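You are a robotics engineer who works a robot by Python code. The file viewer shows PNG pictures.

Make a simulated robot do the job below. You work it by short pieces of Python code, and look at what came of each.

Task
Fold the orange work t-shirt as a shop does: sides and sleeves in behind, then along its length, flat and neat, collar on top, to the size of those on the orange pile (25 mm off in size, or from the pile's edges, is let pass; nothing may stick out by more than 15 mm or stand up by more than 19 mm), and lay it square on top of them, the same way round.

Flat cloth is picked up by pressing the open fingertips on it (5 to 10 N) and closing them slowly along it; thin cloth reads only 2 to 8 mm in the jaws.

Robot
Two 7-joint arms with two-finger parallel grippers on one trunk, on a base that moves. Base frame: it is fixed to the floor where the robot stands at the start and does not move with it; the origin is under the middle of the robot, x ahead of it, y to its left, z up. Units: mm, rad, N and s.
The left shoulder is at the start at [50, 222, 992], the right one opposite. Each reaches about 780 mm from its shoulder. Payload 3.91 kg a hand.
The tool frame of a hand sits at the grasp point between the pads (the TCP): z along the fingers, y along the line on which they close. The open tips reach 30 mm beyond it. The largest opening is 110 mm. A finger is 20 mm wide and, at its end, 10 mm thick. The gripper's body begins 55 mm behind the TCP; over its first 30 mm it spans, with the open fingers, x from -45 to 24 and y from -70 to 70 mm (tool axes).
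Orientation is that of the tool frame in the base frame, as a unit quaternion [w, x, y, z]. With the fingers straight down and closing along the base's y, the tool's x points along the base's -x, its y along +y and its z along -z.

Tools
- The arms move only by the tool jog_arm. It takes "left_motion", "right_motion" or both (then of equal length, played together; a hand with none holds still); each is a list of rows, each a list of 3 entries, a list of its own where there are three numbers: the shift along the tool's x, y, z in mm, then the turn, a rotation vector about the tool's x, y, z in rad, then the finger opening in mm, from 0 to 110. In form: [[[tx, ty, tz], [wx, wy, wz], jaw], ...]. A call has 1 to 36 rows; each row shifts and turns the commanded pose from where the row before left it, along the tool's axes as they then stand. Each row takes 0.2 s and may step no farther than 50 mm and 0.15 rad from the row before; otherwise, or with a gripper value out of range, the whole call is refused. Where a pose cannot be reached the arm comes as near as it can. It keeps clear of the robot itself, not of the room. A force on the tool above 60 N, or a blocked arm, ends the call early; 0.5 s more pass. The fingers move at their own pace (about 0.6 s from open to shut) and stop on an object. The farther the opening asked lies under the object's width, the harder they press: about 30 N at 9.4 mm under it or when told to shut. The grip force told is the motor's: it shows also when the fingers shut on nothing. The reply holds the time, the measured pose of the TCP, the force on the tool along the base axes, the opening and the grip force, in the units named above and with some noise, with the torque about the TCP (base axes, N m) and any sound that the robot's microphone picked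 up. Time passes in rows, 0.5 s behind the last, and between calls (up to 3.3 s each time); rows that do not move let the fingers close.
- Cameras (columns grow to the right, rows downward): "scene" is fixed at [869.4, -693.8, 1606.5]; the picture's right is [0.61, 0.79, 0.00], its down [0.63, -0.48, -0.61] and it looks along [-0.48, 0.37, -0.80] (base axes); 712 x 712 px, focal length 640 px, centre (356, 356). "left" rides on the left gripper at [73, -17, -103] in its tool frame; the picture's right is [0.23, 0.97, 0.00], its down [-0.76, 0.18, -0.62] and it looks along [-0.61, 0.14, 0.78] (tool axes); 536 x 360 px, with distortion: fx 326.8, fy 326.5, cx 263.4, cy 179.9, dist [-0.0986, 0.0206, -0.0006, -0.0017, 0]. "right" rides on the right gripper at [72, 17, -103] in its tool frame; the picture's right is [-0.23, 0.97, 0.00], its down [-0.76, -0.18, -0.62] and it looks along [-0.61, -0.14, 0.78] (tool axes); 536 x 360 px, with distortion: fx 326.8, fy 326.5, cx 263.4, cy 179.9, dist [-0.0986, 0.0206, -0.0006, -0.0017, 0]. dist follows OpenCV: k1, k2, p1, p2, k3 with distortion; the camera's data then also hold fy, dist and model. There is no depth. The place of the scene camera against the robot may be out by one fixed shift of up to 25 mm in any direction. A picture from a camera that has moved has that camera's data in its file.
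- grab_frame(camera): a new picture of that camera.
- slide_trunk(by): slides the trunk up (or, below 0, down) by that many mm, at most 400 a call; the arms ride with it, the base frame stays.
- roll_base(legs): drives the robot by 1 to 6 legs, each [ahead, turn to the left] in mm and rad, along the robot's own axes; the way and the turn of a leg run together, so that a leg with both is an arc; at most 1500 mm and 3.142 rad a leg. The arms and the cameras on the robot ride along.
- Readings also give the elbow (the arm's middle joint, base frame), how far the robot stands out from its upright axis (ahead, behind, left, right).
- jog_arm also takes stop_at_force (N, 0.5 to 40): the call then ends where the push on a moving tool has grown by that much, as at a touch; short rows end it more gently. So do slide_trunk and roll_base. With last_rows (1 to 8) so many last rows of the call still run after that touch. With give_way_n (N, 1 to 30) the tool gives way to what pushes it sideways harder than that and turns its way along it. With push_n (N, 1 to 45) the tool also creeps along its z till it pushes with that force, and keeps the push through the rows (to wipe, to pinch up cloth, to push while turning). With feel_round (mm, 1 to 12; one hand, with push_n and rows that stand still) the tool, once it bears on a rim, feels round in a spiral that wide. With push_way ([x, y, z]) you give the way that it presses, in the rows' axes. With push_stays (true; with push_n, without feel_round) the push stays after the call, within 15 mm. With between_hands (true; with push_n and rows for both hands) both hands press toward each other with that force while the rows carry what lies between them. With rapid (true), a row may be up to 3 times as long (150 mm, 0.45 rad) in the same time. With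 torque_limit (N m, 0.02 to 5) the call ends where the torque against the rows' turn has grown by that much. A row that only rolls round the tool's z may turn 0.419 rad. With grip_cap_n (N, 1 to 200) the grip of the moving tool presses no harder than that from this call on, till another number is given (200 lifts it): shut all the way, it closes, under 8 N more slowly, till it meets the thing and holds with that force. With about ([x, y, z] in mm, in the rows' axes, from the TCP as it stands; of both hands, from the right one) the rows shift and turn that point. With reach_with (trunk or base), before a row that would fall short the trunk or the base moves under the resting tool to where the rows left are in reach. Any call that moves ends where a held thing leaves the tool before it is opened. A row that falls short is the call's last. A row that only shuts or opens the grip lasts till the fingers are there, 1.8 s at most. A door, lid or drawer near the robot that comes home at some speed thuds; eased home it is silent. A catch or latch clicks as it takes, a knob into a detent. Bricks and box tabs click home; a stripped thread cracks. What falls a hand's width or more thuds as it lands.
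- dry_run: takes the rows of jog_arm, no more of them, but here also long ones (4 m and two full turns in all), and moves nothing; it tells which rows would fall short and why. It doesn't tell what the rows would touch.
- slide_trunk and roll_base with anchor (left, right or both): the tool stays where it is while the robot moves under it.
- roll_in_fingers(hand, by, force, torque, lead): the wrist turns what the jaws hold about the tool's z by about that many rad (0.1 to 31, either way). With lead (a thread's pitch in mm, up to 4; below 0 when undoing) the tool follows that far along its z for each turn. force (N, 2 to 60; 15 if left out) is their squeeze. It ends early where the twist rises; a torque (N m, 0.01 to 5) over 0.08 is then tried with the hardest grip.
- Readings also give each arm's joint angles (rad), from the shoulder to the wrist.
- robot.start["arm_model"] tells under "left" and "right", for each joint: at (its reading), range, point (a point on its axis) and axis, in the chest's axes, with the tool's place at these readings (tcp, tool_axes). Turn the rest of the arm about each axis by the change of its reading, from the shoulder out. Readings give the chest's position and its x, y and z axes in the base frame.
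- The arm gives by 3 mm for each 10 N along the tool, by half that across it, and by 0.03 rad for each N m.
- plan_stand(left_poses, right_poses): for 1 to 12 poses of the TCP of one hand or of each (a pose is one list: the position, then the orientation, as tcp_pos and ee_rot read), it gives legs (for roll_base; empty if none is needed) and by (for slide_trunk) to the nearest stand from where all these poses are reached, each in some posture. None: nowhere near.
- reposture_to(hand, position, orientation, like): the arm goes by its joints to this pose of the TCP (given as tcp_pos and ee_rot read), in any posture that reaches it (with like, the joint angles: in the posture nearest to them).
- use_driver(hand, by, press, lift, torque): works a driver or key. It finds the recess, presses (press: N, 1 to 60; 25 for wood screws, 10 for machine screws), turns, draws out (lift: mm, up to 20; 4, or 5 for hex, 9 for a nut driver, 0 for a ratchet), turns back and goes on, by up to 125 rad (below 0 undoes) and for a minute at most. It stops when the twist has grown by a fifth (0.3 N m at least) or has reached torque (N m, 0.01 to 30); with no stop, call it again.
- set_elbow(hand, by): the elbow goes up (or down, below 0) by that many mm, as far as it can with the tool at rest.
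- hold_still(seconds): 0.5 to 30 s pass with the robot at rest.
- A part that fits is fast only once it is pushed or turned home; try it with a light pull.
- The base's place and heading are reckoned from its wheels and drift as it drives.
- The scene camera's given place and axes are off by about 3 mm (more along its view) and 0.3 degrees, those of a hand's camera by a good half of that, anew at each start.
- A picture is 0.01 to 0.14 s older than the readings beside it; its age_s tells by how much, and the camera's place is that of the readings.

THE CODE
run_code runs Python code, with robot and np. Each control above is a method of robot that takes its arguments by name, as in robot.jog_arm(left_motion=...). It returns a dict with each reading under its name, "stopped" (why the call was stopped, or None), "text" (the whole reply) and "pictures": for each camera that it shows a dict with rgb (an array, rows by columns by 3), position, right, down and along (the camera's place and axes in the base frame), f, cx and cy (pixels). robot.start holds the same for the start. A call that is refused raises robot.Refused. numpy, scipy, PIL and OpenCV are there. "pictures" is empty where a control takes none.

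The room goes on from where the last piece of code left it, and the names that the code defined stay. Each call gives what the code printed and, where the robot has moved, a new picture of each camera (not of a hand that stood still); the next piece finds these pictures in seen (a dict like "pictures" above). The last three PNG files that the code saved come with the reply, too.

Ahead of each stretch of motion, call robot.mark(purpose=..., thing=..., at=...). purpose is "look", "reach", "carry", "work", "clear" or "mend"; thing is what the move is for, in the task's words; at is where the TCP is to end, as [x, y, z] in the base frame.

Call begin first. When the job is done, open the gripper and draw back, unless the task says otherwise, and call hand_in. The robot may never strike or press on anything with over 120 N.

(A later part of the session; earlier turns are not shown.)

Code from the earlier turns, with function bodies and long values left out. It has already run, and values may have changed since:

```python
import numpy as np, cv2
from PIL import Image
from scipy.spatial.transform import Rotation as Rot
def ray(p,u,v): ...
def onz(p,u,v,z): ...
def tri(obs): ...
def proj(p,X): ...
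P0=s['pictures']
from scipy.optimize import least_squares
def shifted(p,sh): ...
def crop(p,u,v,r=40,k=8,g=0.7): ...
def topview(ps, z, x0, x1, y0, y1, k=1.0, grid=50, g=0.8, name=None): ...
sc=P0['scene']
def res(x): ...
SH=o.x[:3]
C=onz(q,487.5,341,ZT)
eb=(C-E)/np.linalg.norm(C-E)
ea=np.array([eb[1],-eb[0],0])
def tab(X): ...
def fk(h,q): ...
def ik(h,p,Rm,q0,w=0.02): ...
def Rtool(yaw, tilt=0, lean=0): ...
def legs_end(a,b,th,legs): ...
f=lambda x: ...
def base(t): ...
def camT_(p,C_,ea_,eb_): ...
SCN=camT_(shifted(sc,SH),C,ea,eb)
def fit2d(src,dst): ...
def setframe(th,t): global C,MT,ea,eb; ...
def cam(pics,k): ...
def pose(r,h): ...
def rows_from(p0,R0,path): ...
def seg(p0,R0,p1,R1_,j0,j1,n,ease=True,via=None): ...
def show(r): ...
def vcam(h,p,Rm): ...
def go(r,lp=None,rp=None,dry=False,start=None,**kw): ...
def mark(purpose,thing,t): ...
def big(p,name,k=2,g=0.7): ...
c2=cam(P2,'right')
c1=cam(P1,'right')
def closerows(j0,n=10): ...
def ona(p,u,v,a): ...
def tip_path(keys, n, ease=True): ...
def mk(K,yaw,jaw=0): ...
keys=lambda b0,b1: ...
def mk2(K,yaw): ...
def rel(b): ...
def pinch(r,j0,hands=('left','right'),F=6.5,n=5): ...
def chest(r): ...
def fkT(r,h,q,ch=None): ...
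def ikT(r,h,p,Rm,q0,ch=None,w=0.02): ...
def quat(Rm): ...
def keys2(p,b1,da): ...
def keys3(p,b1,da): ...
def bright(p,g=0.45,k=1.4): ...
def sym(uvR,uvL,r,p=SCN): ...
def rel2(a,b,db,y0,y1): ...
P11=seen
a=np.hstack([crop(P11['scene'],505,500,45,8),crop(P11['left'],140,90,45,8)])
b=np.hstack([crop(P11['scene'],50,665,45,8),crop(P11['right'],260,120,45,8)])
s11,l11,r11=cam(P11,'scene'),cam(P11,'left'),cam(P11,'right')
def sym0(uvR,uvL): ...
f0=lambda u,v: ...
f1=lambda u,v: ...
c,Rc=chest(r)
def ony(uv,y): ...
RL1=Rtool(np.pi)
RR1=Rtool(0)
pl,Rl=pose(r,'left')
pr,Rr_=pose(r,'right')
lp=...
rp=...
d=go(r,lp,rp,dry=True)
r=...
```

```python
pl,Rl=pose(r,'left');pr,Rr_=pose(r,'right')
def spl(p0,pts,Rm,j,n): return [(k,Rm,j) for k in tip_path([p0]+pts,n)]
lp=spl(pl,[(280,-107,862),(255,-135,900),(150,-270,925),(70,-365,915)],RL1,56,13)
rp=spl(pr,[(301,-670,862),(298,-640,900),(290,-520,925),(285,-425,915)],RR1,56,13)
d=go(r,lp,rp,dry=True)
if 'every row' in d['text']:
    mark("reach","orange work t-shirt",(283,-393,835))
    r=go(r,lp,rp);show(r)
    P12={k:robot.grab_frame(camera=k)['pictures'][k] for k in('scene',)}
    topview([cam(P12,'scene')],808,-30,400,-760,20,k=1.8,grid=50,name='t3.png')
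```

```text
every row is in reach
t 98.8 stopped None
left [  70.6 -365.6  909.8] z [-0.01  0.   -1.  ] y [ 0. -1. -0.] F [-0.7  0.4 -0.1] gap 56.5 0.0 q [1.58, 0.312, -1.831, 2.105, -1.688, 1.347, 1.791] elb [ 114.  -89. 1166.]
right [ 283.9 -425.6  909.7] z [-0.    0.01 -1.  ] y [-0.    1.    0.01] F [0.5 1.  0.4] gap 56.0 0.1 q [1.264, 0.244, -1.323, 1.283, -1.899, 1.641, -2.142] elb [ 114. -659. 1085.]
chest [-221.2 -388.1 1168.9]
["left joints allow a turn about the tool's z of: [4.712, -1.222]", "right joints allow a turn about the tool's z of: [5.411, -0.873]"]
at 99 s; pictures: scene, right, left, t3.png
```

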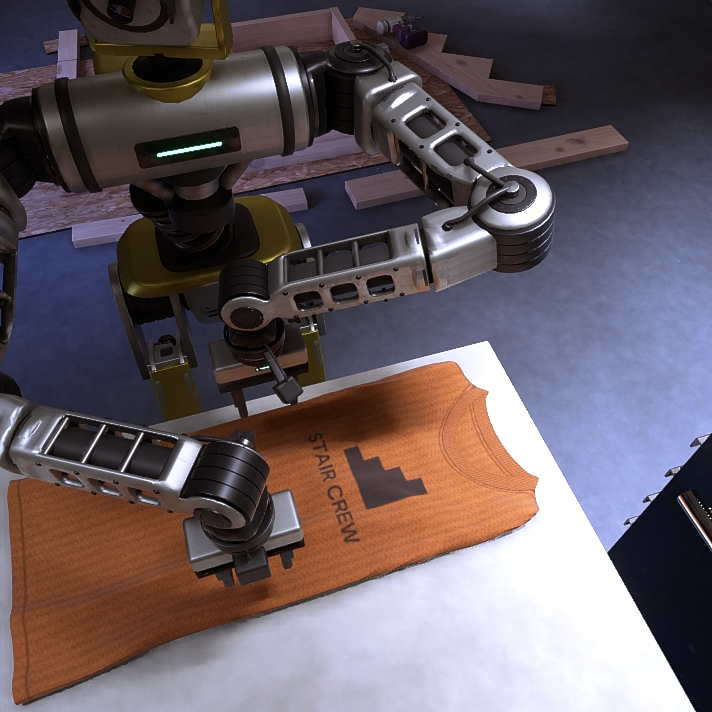

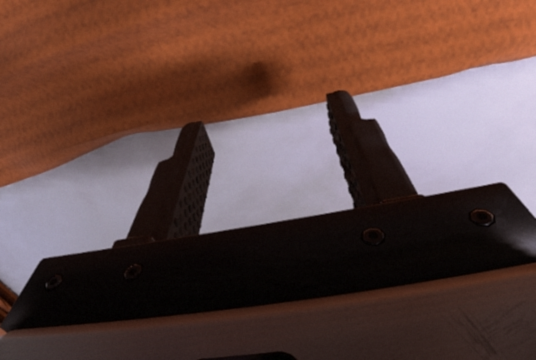

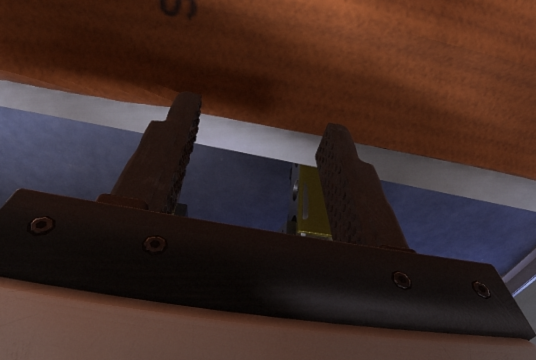

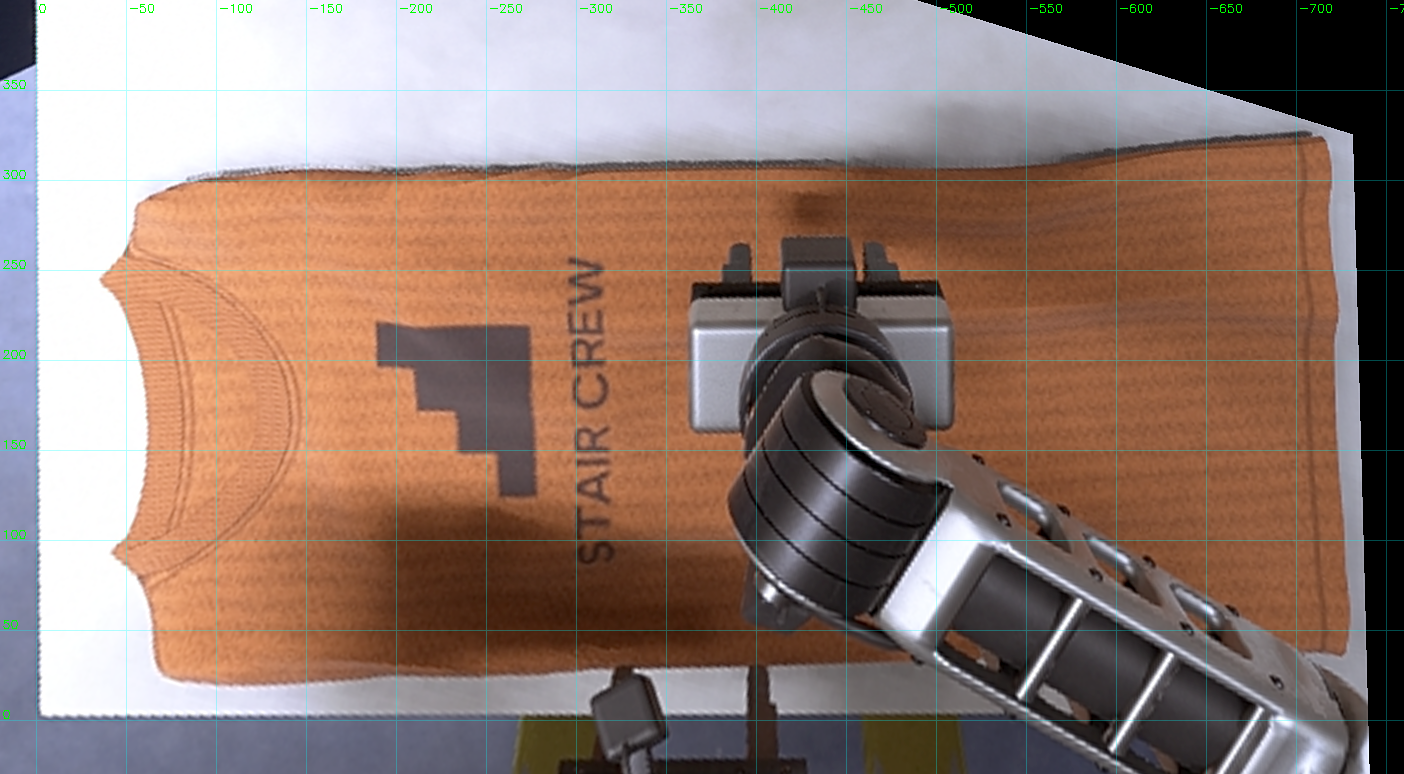

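```python
P12=seen;R12=r
RL2=Rtool(np.pi+.028);RR2=Rtool(.028)
pl,Rl=pose(r,'left');pr,Rr_=pose(r,'right')
lp=seg(pl,Rl,(54,-402,843),RL2,56,64,7,via=(54,-402,895))
rp=seg(pr,Rr_,(286,-395.5,844),RR2,56,64,7,via=(286,-395.5,895))
d=go(r,lp,rp,dry=True)
if 'every row' in d['text']:
    r=go(r,lp,rp);show(r)
    rows=[[[0,0,3],[0,0,0],64],[[0,0,2],[0,0,0],64]]+[[[0,0,0],[0,0,0],64]]*5
    r=robot.jog_arm(left_motion=rows,right_motion=rows,push_n=8);show(r)
```

```text
every row is in reach
t 100.9 stopped None
left [  53.7 -401.7  842.2] z [-0.  0. -1.] y [ 0.02 -1.   -0.  ] F [-1.   0.6  0.8] gap 63.5 0.1 q [1.429, 0.152, -1.932, 1.974, -1.857, 1.281, 1.901] elb [ 118. -135. 1120.]
right [ 285.4 -396.2  843.7] z [ 0.   -0.01 -1.  ] y [-0.03  1.   -0.01] F [ 0.3  1.3 -0.2] gap 62.1 0.0 q [1.189, 0.12, -1.401, 1.103, -1.965, 1.508, -2.196] elb [ 109. -622. 1061.]
chest [-221.2 -388.1 1168.9]
["left joints allow a turn about the tool's z of: [4.887, -1.571]", "right joints allow a turn about the tool's z of: [5.585, -0.698]"]
t 102.9 stopped None
left [  54.2 -402.   833. ] z [ 0.  0. -1.] y [ 0.03 -1.   -0.  ] F [0.2 2.3 7.2] gap 63.5 0.0 q [1.41, 0.148, -1.948, 1.957, -1.883, 1.272, 1.908] elb [ 118. -136. 1114.]
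right [ 285.8 -395.1  834.4] z [ 0. -0. -1.] y [-0.03  1.   -0.  ] F [-0.9  0.5  7.6] gap 62.1 1.1 q [1.175, 0.113, -1.41, 1.082, -1.974, 1.482, -2.204] elb [ 108. -620. 1057.]
chest [-222.  -388.1 1168.9]
["left joints allow a turn about the tool's z of: [4.887, -1.571]", "right joints allow a turn about the tool's z of: [5.585, -0.698]"]
at 103 s; pictures: scene, right, left
```

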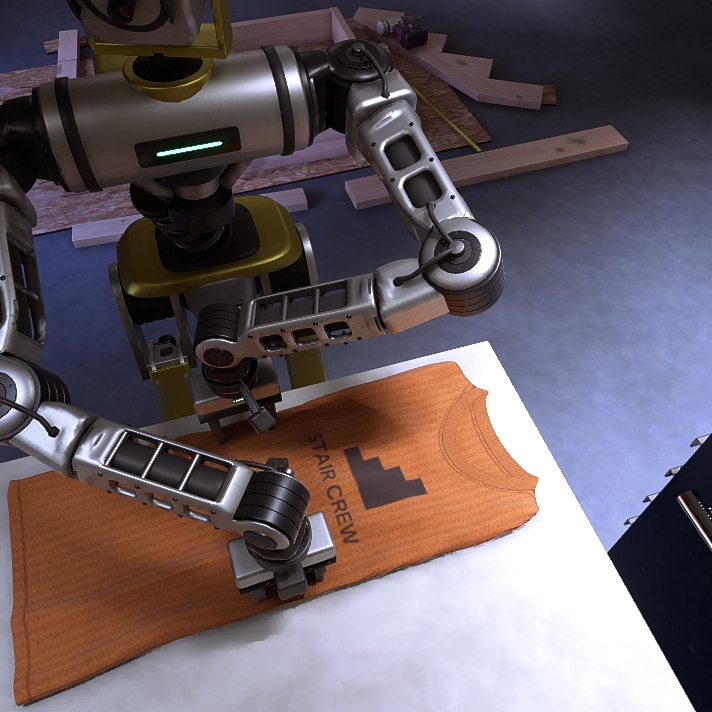

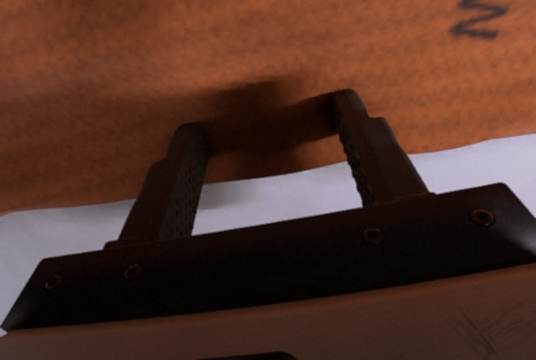

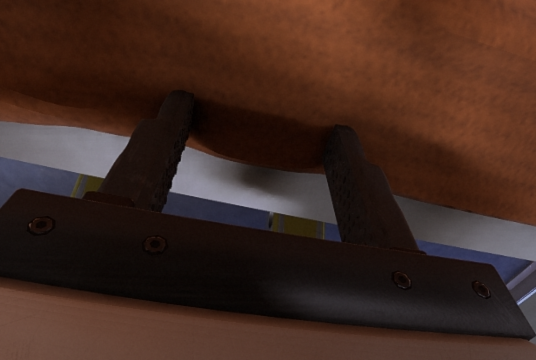

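```python
rows=closerows(63,9)
r=robot.jog_arm(left_motion=rows,right_motion=rows,push_n=8);show(r)
P13={k:robot.grab_frame(camera=k)['pictures'][k] for k in('left','right')}
Image.fromarray(np.hstack([bright(P13['left'],.55),bright(P13['right'],.55)])).save('c.png')
if not r['stopped']:
    mark("work","length fold of the t-shirt",(286,-395,1190))
    rows=[[[0,0,-1],[0,0,0],0]]*2+[[[0,0,-1.5],[0,0,0],0]]*2+[[[0,0,-3],[0,0,0],0],[[0,0,-6],[0,0,0],0],[[0,0,-10],[0,0,0],0],[[0,0,-12],[0,0,0],0]]
    r=robot.jog_arm(left_motion=rows,right_motion=rows);show(r)
```

```text
t 107.1 stopped None
left [  53.5 -402.   832.9] z [-0. -0. -1.] y [ 0.03 -1.    0.  ] F [-1.2  0.1 10. ] gap 7.2 24.5 q [1.407, 0.152, -1.946, 1.958, -1.883, 1.267, 1.899] elb [ 117. -134. 1113.]
right [ 286.  -394.5  834.7] z [ 0.01  0.   -1.  ] y [-0.03  1.    0.  ] F [0.5 0.9 7. ] gap 8.1 22.8 q [1.175, 0.115, -1.412, 1.087, -1.976, 1.477, -2.204] elb [ 108. -620. 1057.]
chest [-222.2 -388.  1168.9]
["left joints allow a turn about the tool's z of: [4.887, -1.571]", "right joints allow a turn about the tool's z of: [5.585, -0.698]"]
t 109.4 stopped None
left [  53.4 -401.2  864.8] z [-0.01 -0.   -1.  ] y [ 0.03 -1.    0.  ] F [-0.6  1.1 -2.9] gap 7.2 25.1 q [1.463, 0.169, -1.885, 2.012, -1.812, 1.316, 1.904] elb [ 120. -130. 1131.]
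right [ 285.2 -395.9  865.7] z [ 0.01  0.   -1.  ] y [-0.03  1.    0.  ] F [-0.7  1.4 -1.2] gap 7.8 21.6 q [1.223, 0.14, -1.393, 1.152, -1.943, 1.541, -2.173] elb [ 113. -628. 1071.]
chest [-221.2 -388.1 1168.8]
["left joints allow a turn about the tool's z of: [4.887, -1.396]", "right joints allow a turn about the tool's z of: [5.585, -0.873]"]
at 110 s; pictures: scene, right, left, c.png
```

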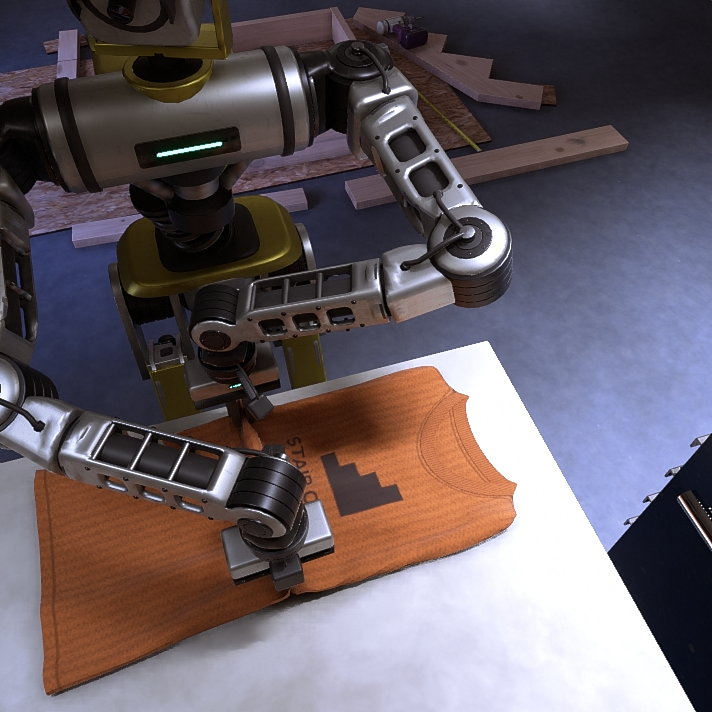

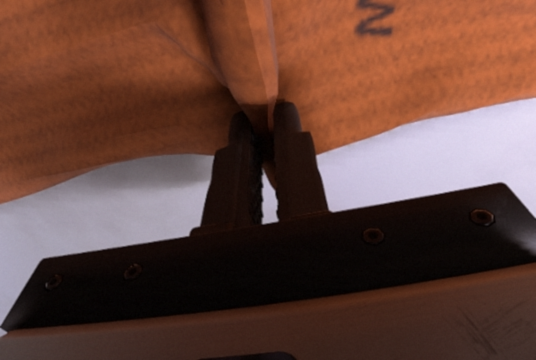

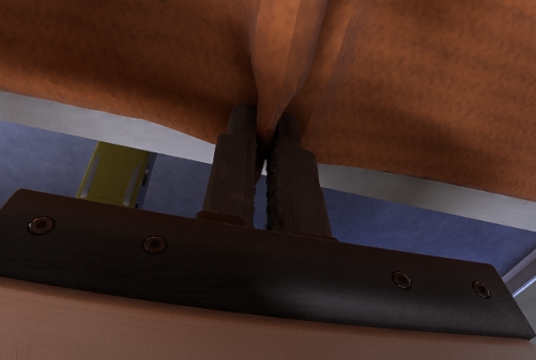

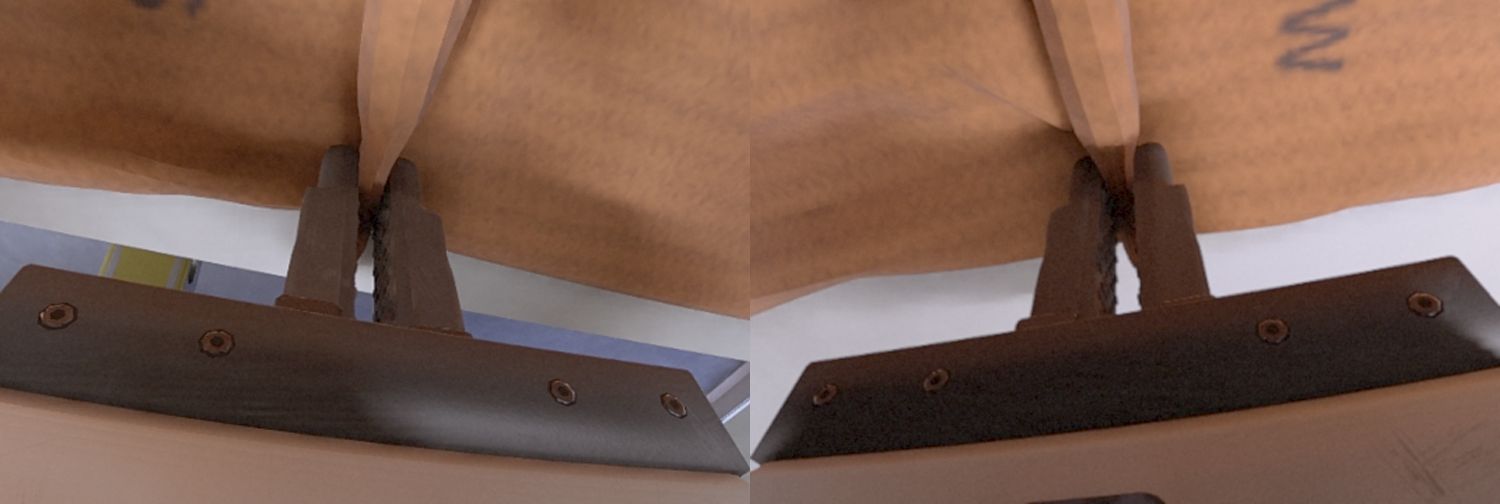

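```python
pl,Rl=pose(r,'left');pr,Rr_=pose(r,'right')
lp=seg(pl,Rl,(72.5,-402,1200),RL2,0,0,18)
rp=seg(pr,Rr_,(306.5,-395.5,1201),RR2,0,0,18)
d=go(r,lp,rp,dry=True)
if 'every row' in d['text']:
    r=go(r,lp,rp);show(r)
    big(robot.grab_frame(camera='scene')['pictures']['scene'],'s.png',2,0.7)
```

```text
every row is in reach
t 113.8 stopped None
left [  70.9 -403.2 1200. ] z [ 0.  0. -1.] y [ 0.03 -1.   -0.  ] F [-0.5  0.2 -0.8] gap 7.2 25.6 q [2.1, 0.199, -1.351, 1.756, -0.993, 1.763, 1.688] elb [  78. -122. 1325.]
right [ 307.7 -394.3 1200.8] z [-0. -0. -1.] y [-0.03  1.   -0.  ] F [ 0.1  1.4 -1.1] gap 7.8 22.5 q [1.962, -0.056, -1.461, 0.661, -1.389, 1.932, -2.388] elb [ 104. -570. 1287.]
chest [-221.  -388.1 1171.6]
["left joints allow a turn about the tool's z of: [4.712, -2.094]", "right joints allow a turn about the tool's z of: [5.411, -0.524]"]
at 114 s; pictures: scene, right, left, s.png
```

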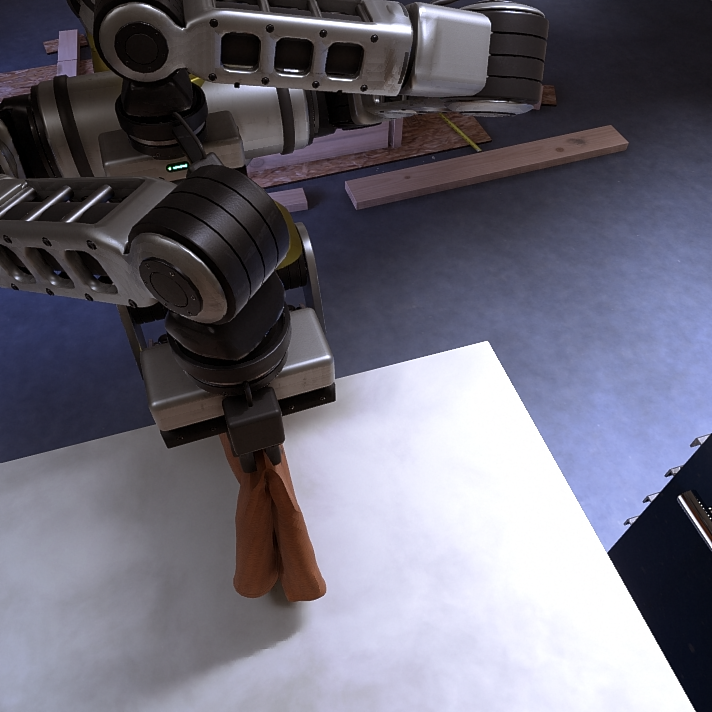

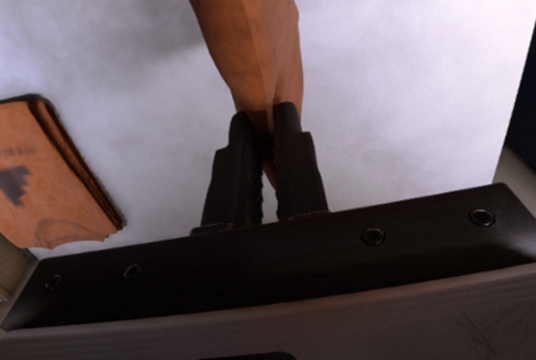

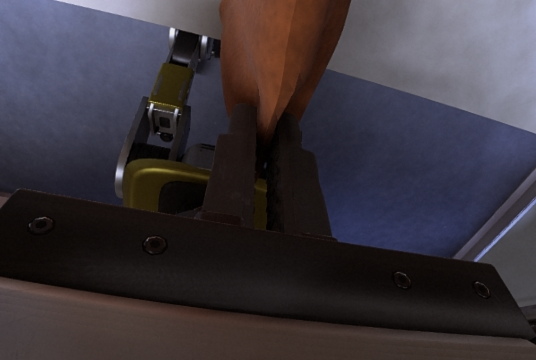

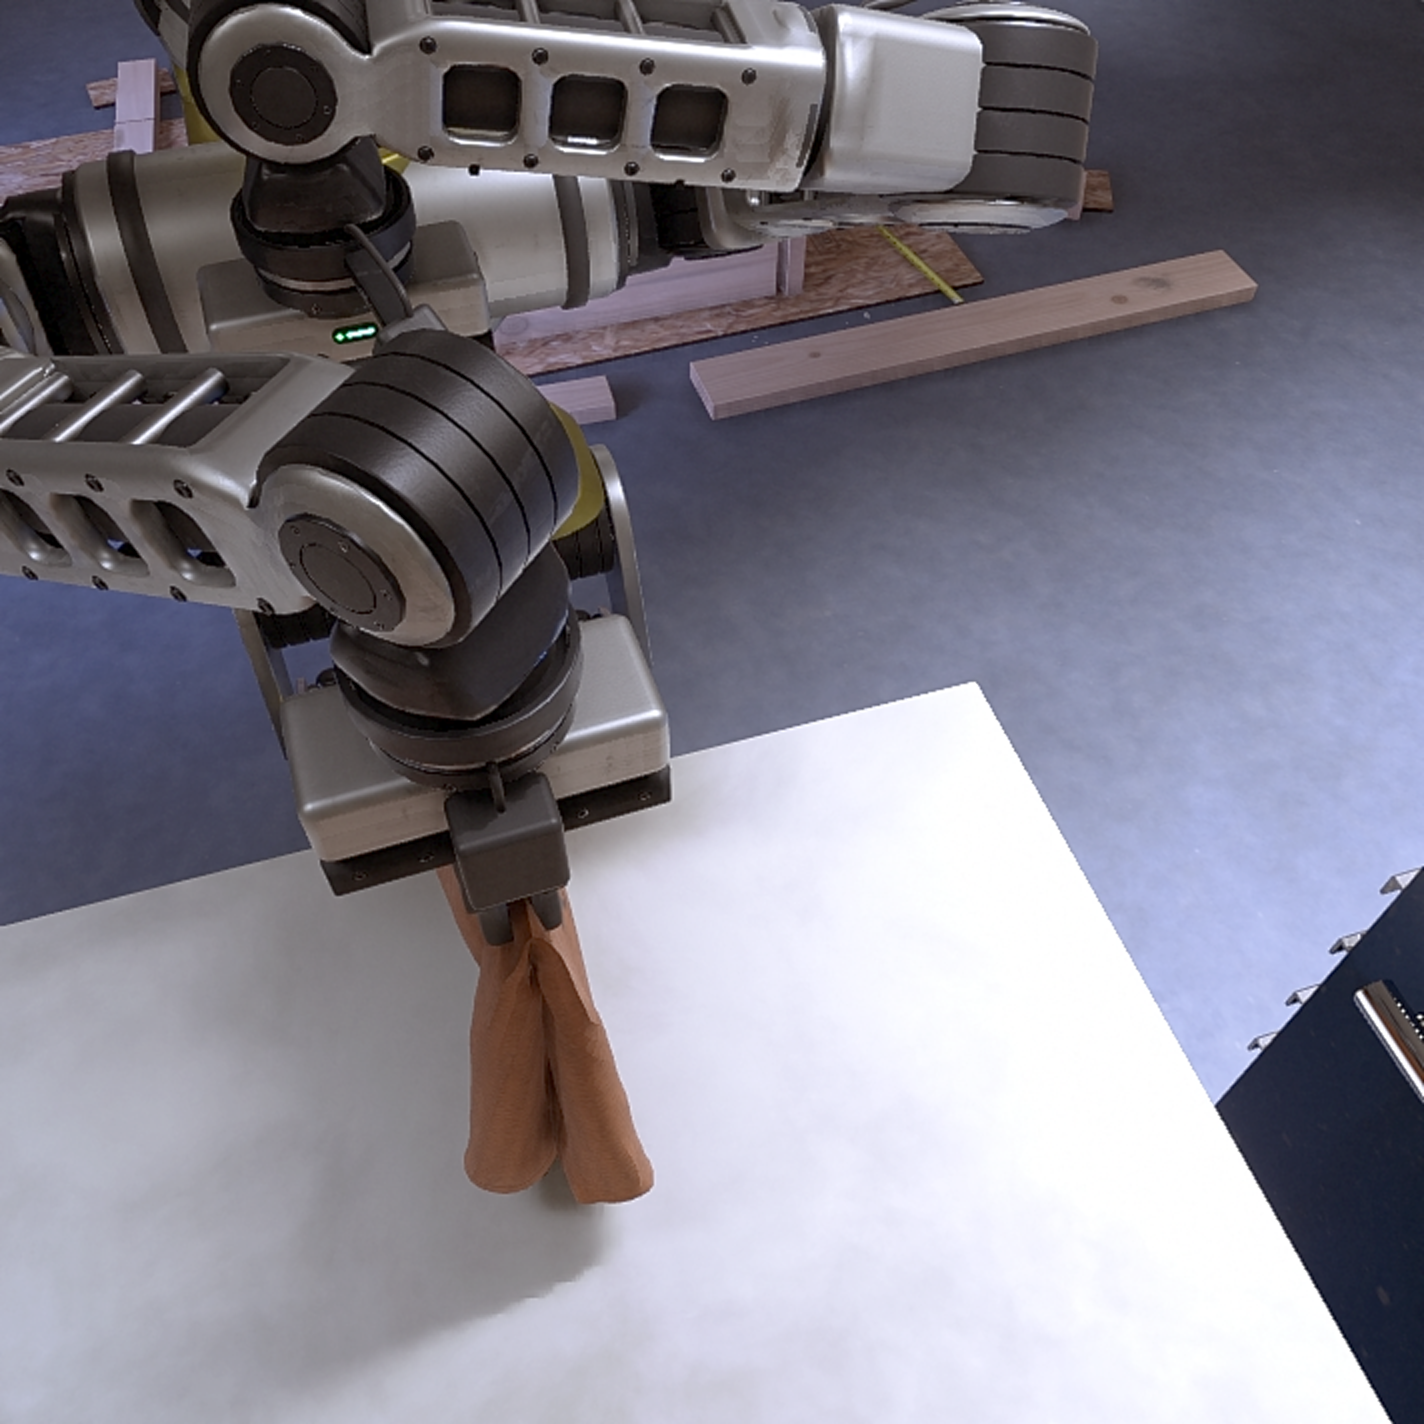

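```python
P14=seen;R14=r
s14,l14,r14=cam(P14,'scene'),cam(P14,'left'),cam(P14,'right')
Image.fromarray(np.hstack([crop(l14,180,120,100,4,.55),crop(r14,70,170,100,4,.55)])).save('c.png')
for uv in[(233,584),(250,596),(279,575),(282,585),(290,600),(326,590)]:
    print(uv,[np.round(ona(SCN,*uv,a_)) for a_ in(300,325)])
c,Rc=chest(r)
def rob(X): return np.round(Rc.T@(X-c*[1,1,0]))
X,e=tri([(s11,318,330),(l14,153,92)]);print('plate',rob(X),e)
X,e=tri([(s11,282.5,338.5),(l14,183,102)]);print('plate',rob(X),e)
X,e=tri([(s11,297,262),(l14,135,166)]);print('waist',rob(X),e)
def onyc(p,uv,y):
    o,d=ray(p,*uv);o=Rc.T@(o-c*[1,1,0]);d=Rc.T@d;return np.round(o+d*(y-o[1])/d[1])
print('plate bottom',onyc(l14,(164,62),150),'knee',onyc(l14,(171,28),160))
a=topview([r14],833,330,780,-1120,-740,k=2.0,grid=20);b=topview([c2],833,330,780,-1120,-740,k=2.0,grid=20)
Image.fromarray(np.hstack([a,b])).save('t1.png')
print('wall',onz(r14,503,147,802),onz(r14,38,256,802))
```

```text
(233, 584) [array([ 300., -452.,  908.]), array([ 325., -446.,  978.])]
(250, 596) [array([ 300., -441.,  855.]), array([ 325., -436.,  930.])]
(279, 575) [array([ 300., -403.,  894.]), array([ 325., -402.,  965.])]
(282, 585) [array([ 300., -403.,  859.]), array([ 325., -402.,  933.])]
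(290, 600) [array([ 300., -398.,  797.]), array([ 325., -398.,  878.])]
(326, 590) [array([ 300., -353.,  793.]), array([ 325., -356.,  874.])]
plate [ 94. 134. 768.] [3.9, 3.9]
plate [ 84.  78. 758.] [0.5, 0.5]
waist [-29. 140. 819.] [4.9, 4.9]
plate bottom [ 91. 150. 609.] knee [139. 160. 518.]
wall [638.52508667   4.53896491 802.        ] [  761.55819892 -1081.90842704   802.        ]
at 114 s; pictures: c.png, t1.png
```

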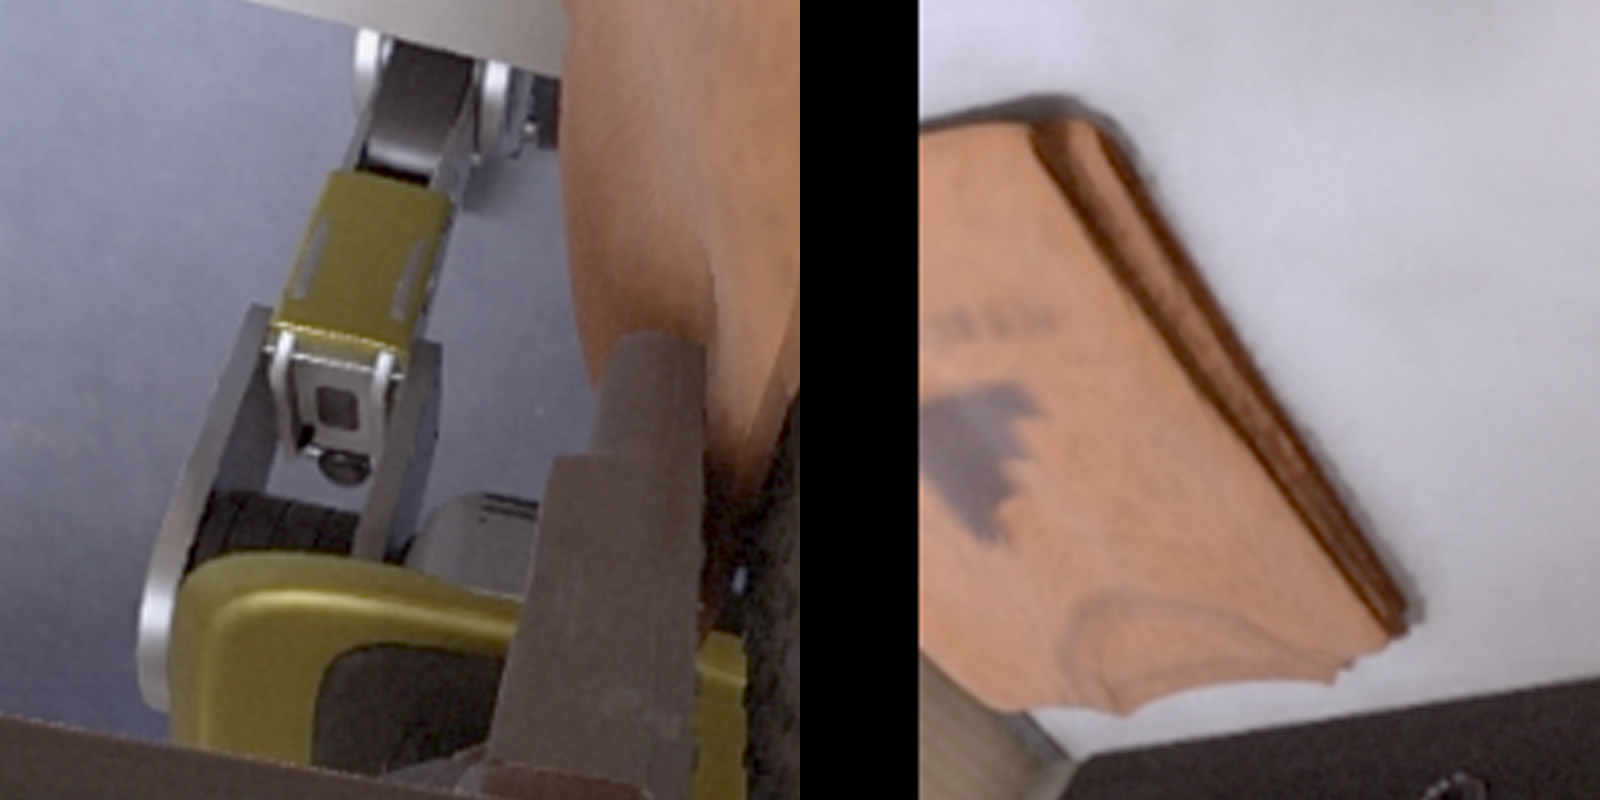

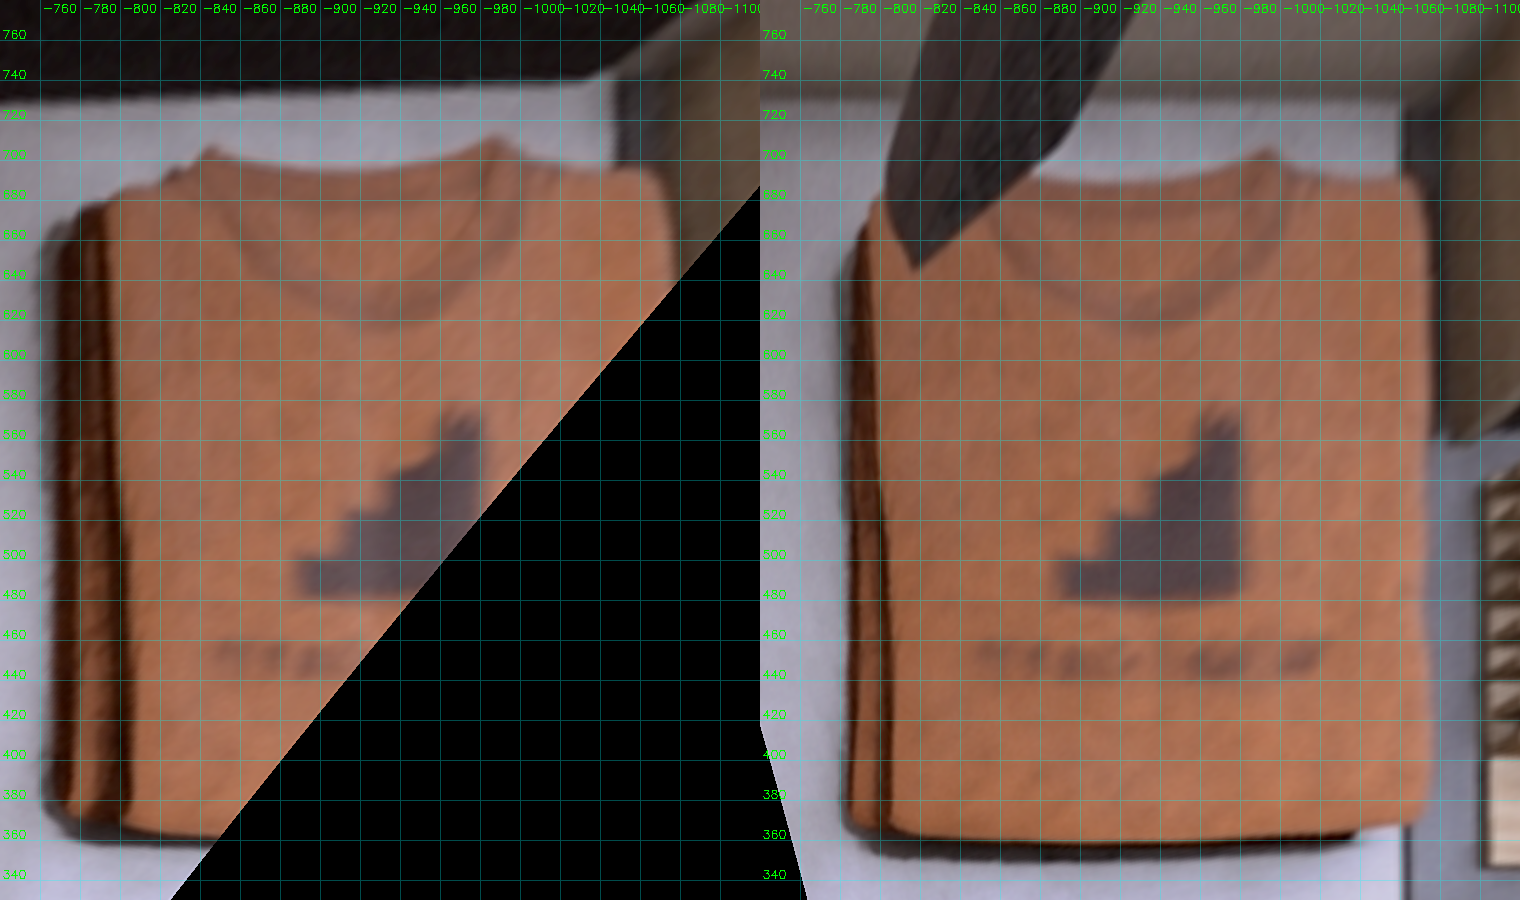

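```python
pl,Rl=pose(r,'left');pr,Rr_=pose(r,'right')
c0_=(pl+pr)/2;half=117.5;y0=np.arctan2(pr[1]-pl[1],pr[0]-pl[0])+np.pi/2
print(c0_,y0)
def pair(cen,yaw,tilt=0,half=117.5,jaw=0,tip=False):
    # yaw=0: left hand at +b, right at -b, print toward +a
    Z=Rot.from_rotvec([0,0,yaw]).as_matrix();out=[]
    for sg in(1,-1):
        Rm=Z@Rtool(sg*np.pi/2,tilt);p=np.array(cen,float)+Z@np.array([0,sg*half,0])
        out.append((p-(30*Rm[:,2] if tip else 0),Rm,jaw))
    return out
n=18;lp=[];rp=[]
for i in range(1,n+1):
    u=i/n;u=0.3*u+0.7*(3*u*u-2*u**3)
    a,b=pair(c0_+(np.array([55,-386,1215])-c0_)*np.array([u**1.5,u,u]),y0+(0.01-y0)*u);lp.append(a);rp.append(b)
d=go(r,lp,rp,dry=True)
if 'every row' in d['text']:
    mark("carry","orange work t-shirt",(370,-1057,860))
    r=go(r,lp,rp);show(r)
    big(robot.grab_frame(camera='scene')['pictures']['scene'],'s.png',2,0.7)
```

```text
[ 189.2614174  -398.78466142 1200.4       ] 1.608413023432515
every row is in reach
t 118.6 stopped None
left [  54.4 -268.6 1214.7] z [-0.  0. -1.] y [-1.   -0.01  0.  ] F [-0.9 -0.2 -0.8] gap 7.0 25.1 q [2.189, 0.66, -1.367, 2.033, -0.85, 1.833, -0.047] elb [  23.    5. 1319.]
right [  55.8 -502.4 1214.9] z [ 0.  0. -1.] y [1.   0.01 0.  ] F [ 1.2  0.1 -0.7] gap 7.5 20.7 q [2.48, 0.681, -1.693, 2.042, -0.738, 1.665, -0.208] elb [ -14. -779. 1363.]
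chest [-221.1 -388.1 1172.2]
["left joints allow a turn about the tool's z of: [2.967, -3.491]", "right joints allow a turn about the tool's z of: [3.491, -2.967]"]
at 119 s; pictures: scene, right, left, s.png
```

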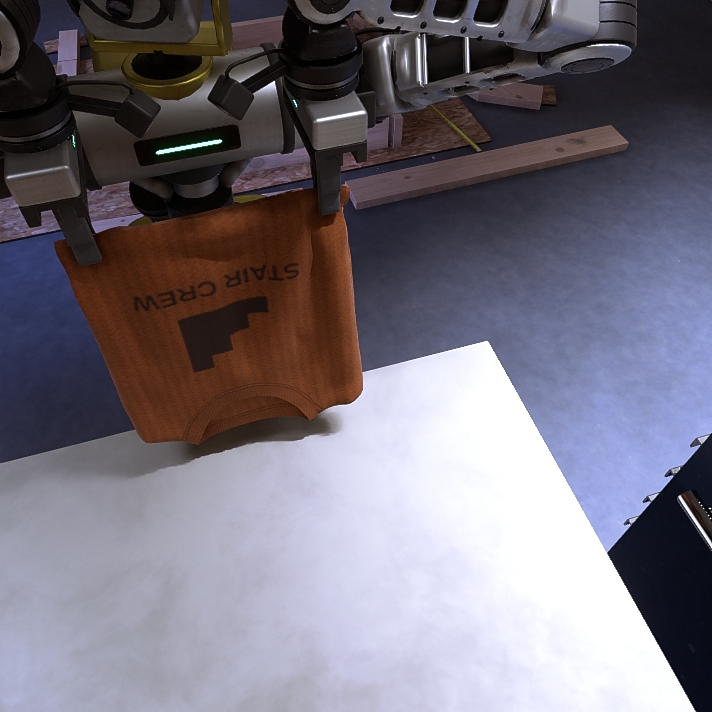

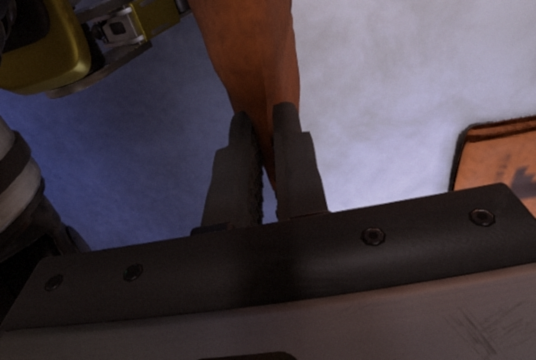

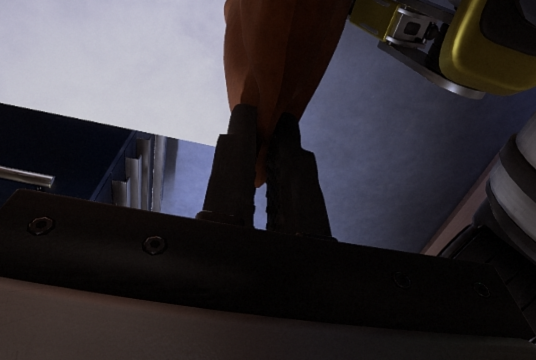

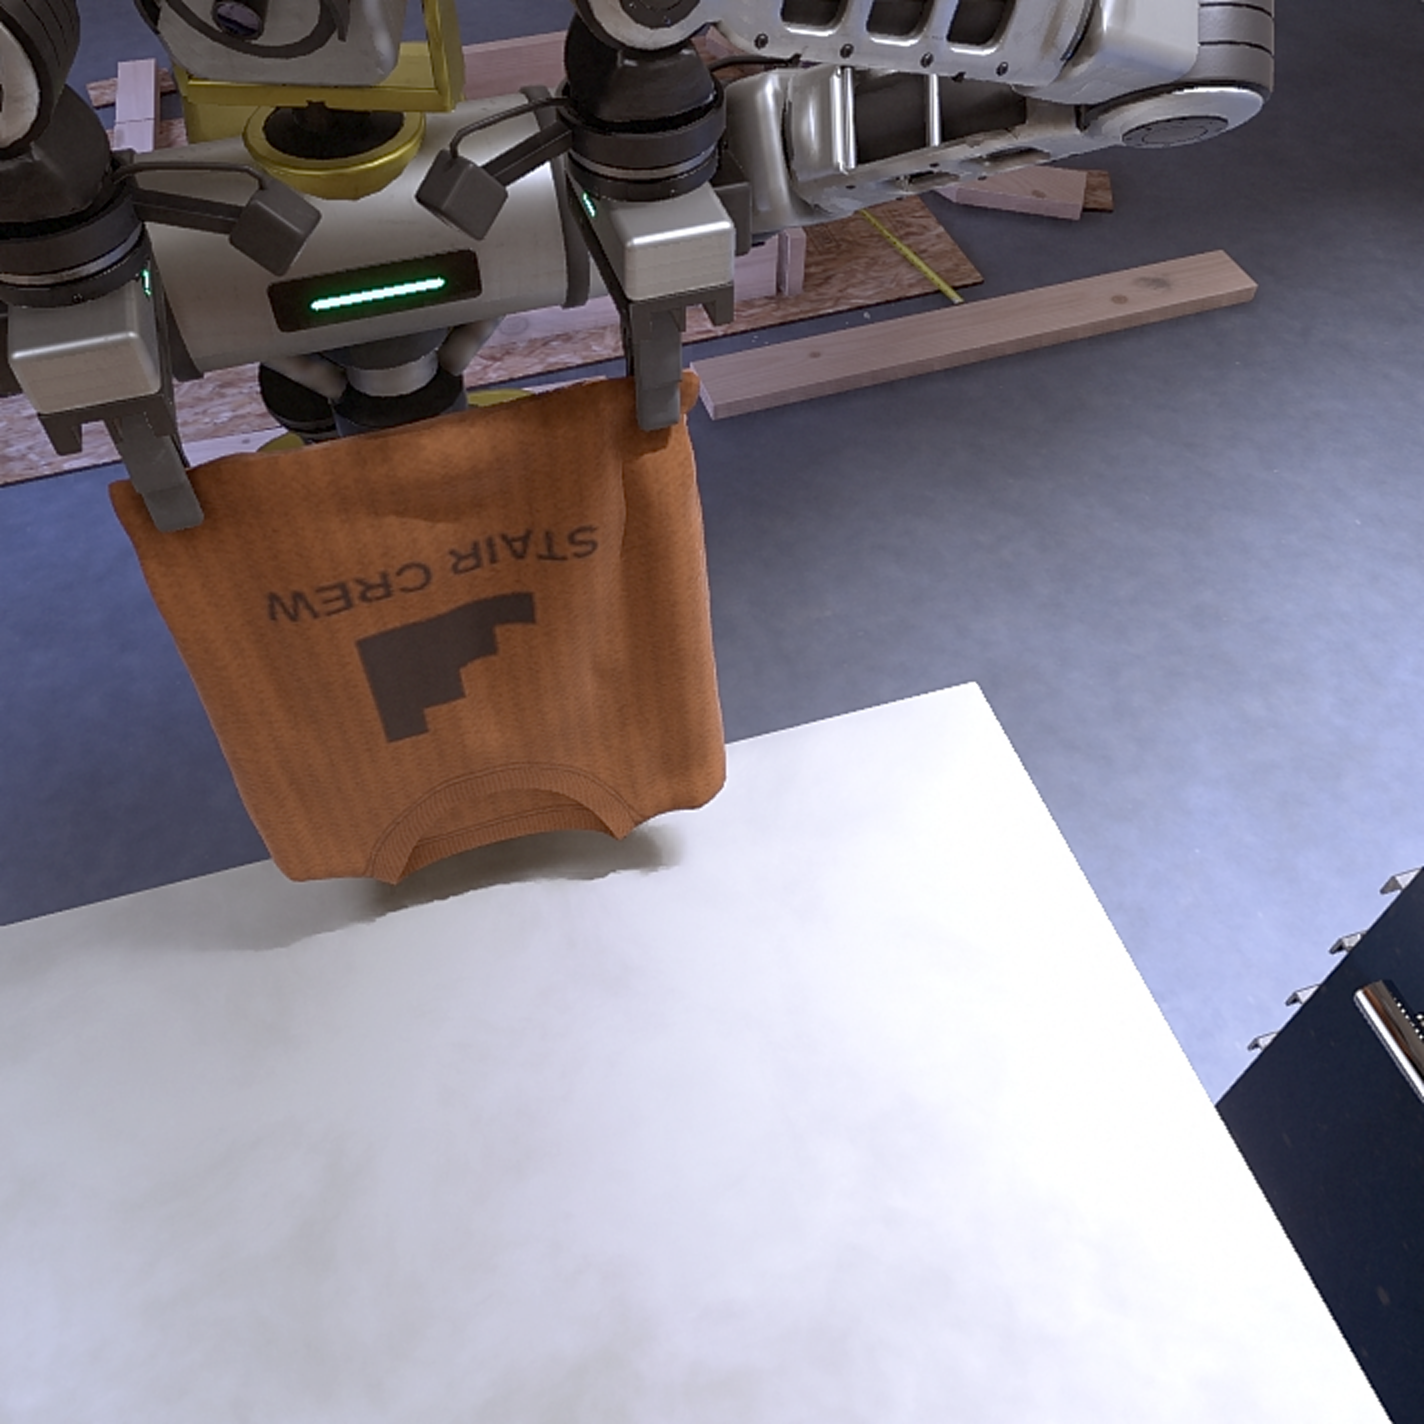

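```python
P15=seen;R15=r
def stand(r):
    x,y,h=r['robot x, y, heading'];t=tab([x,y,0]);return t[0],t[1],h-np.arctan2(ea[1],ea[0])
s0=stand(r);print(s0)
f=lambda x:[[-90,-1.52-s0[2]],[x,0],[85,1.50]]
o=least_squares(lambda x:legs_end(*s0,f(x[0]))[1:2]+915,[500]);legs=[[float(a),float(b)] for a,b in f(o.x[0])];print(legs,legs_end(*s0,legs))
r=robot.roll_base(legs=legs);show(r);print(stand(r),r['stands out'])
```

```text
(np.float64(-219.52887991241153), np.float64(-389.02426578378606), np.float64(0.009743292766741574))
[[-90.0, -1.5297432927667416], [528.7229702810658, 0.0], [85.0, 1.5]] [-1.96553662e+02 -9.15000000e+02 -2.00000000e-02]
t 130.8 stopped None
left [  68.9 -802.4 1214.5] z [-0.    0.01 -1.  ] y [-1.  0.  0.] F [-1.4  0.3 -1.1] gap 6.7 24.1 q [2.187, 0.658, -1.365, 2.033, -0.85, 1.833, -0.044] elb [  42. -529. 1319.]
right [   67.9 -1035.4  1215.2] z [-0. -0. -1.] y [ 1.   -0.01 -0.  ] F [-0.5  0.8 -1.1] gap 7.2 21.2 q [2.477, 0.679, -1.691, 2.037, -0.74, 1.669, -0.209] elb [   -6. -1311.  1363.]
chest [-208.1 -917.5 1172.2]
(np.float64(-208.77990003747243), np.float64(-917.5951876397354), np.float64(-0.0072567072332584415)) [330.0, 290.0, 450.0, 460.0]
at 131 s; pictures: scene, right, left
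```

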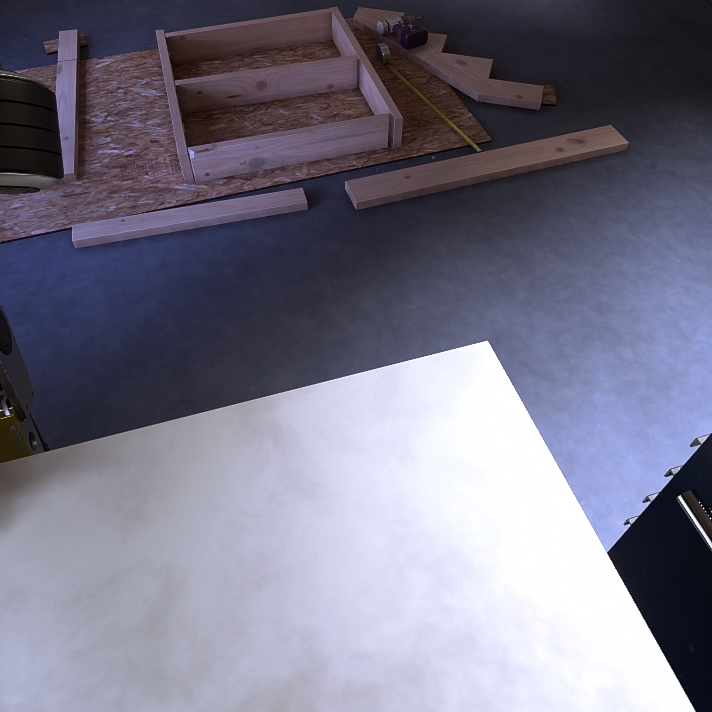

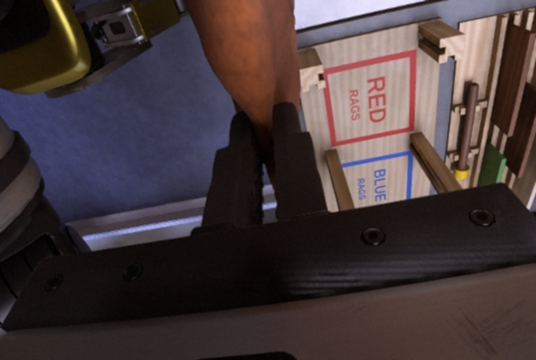

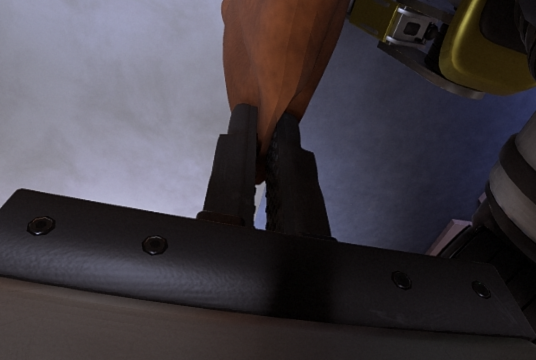

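```python
P16=seen;R16=r
r16=cam(P16,'right')
a=topview([c1],805,-50,600,-1450,-1000,k=1.5,grid=50,g=.6);b=topview([r16],805,-50,600,-1450,-1000,k=1.5,grid=50,g=.6)
Image.fromarray(np.hstack([a,b])).save('t1.png')
for uv in[(297,31),(360,16),(425,0.5)]: print(np.round(onz(r16,*uv,802),1))
for uv in[(50,85),(103,175)]: print('c1',np.round(onz(c1,*uv,802),1))
for uv in[(10,179),(190,179.5)]: print('c2',np.round(onz(c2,*uv,802),1))
Image.fromarray(np.hstack([crop(c1,50,180,80,4,.7),crop(r16,370,80,80,4,.7)])).save('c.png')
```

```text
[  105.6 -1097.    802. ]
[  200.9 -1095.9   802. ]
[  297.5 -1093.3   802. ]
c1 [   67.9 -1091.1   802. ]
c1 [  236.5 -1096.4   802. ]
c2 [   76.9 -1093.7   802. ]
c2 [  360.8 -1093.8   802. ]
at 131 s; pictures: t1.png, c.png
```

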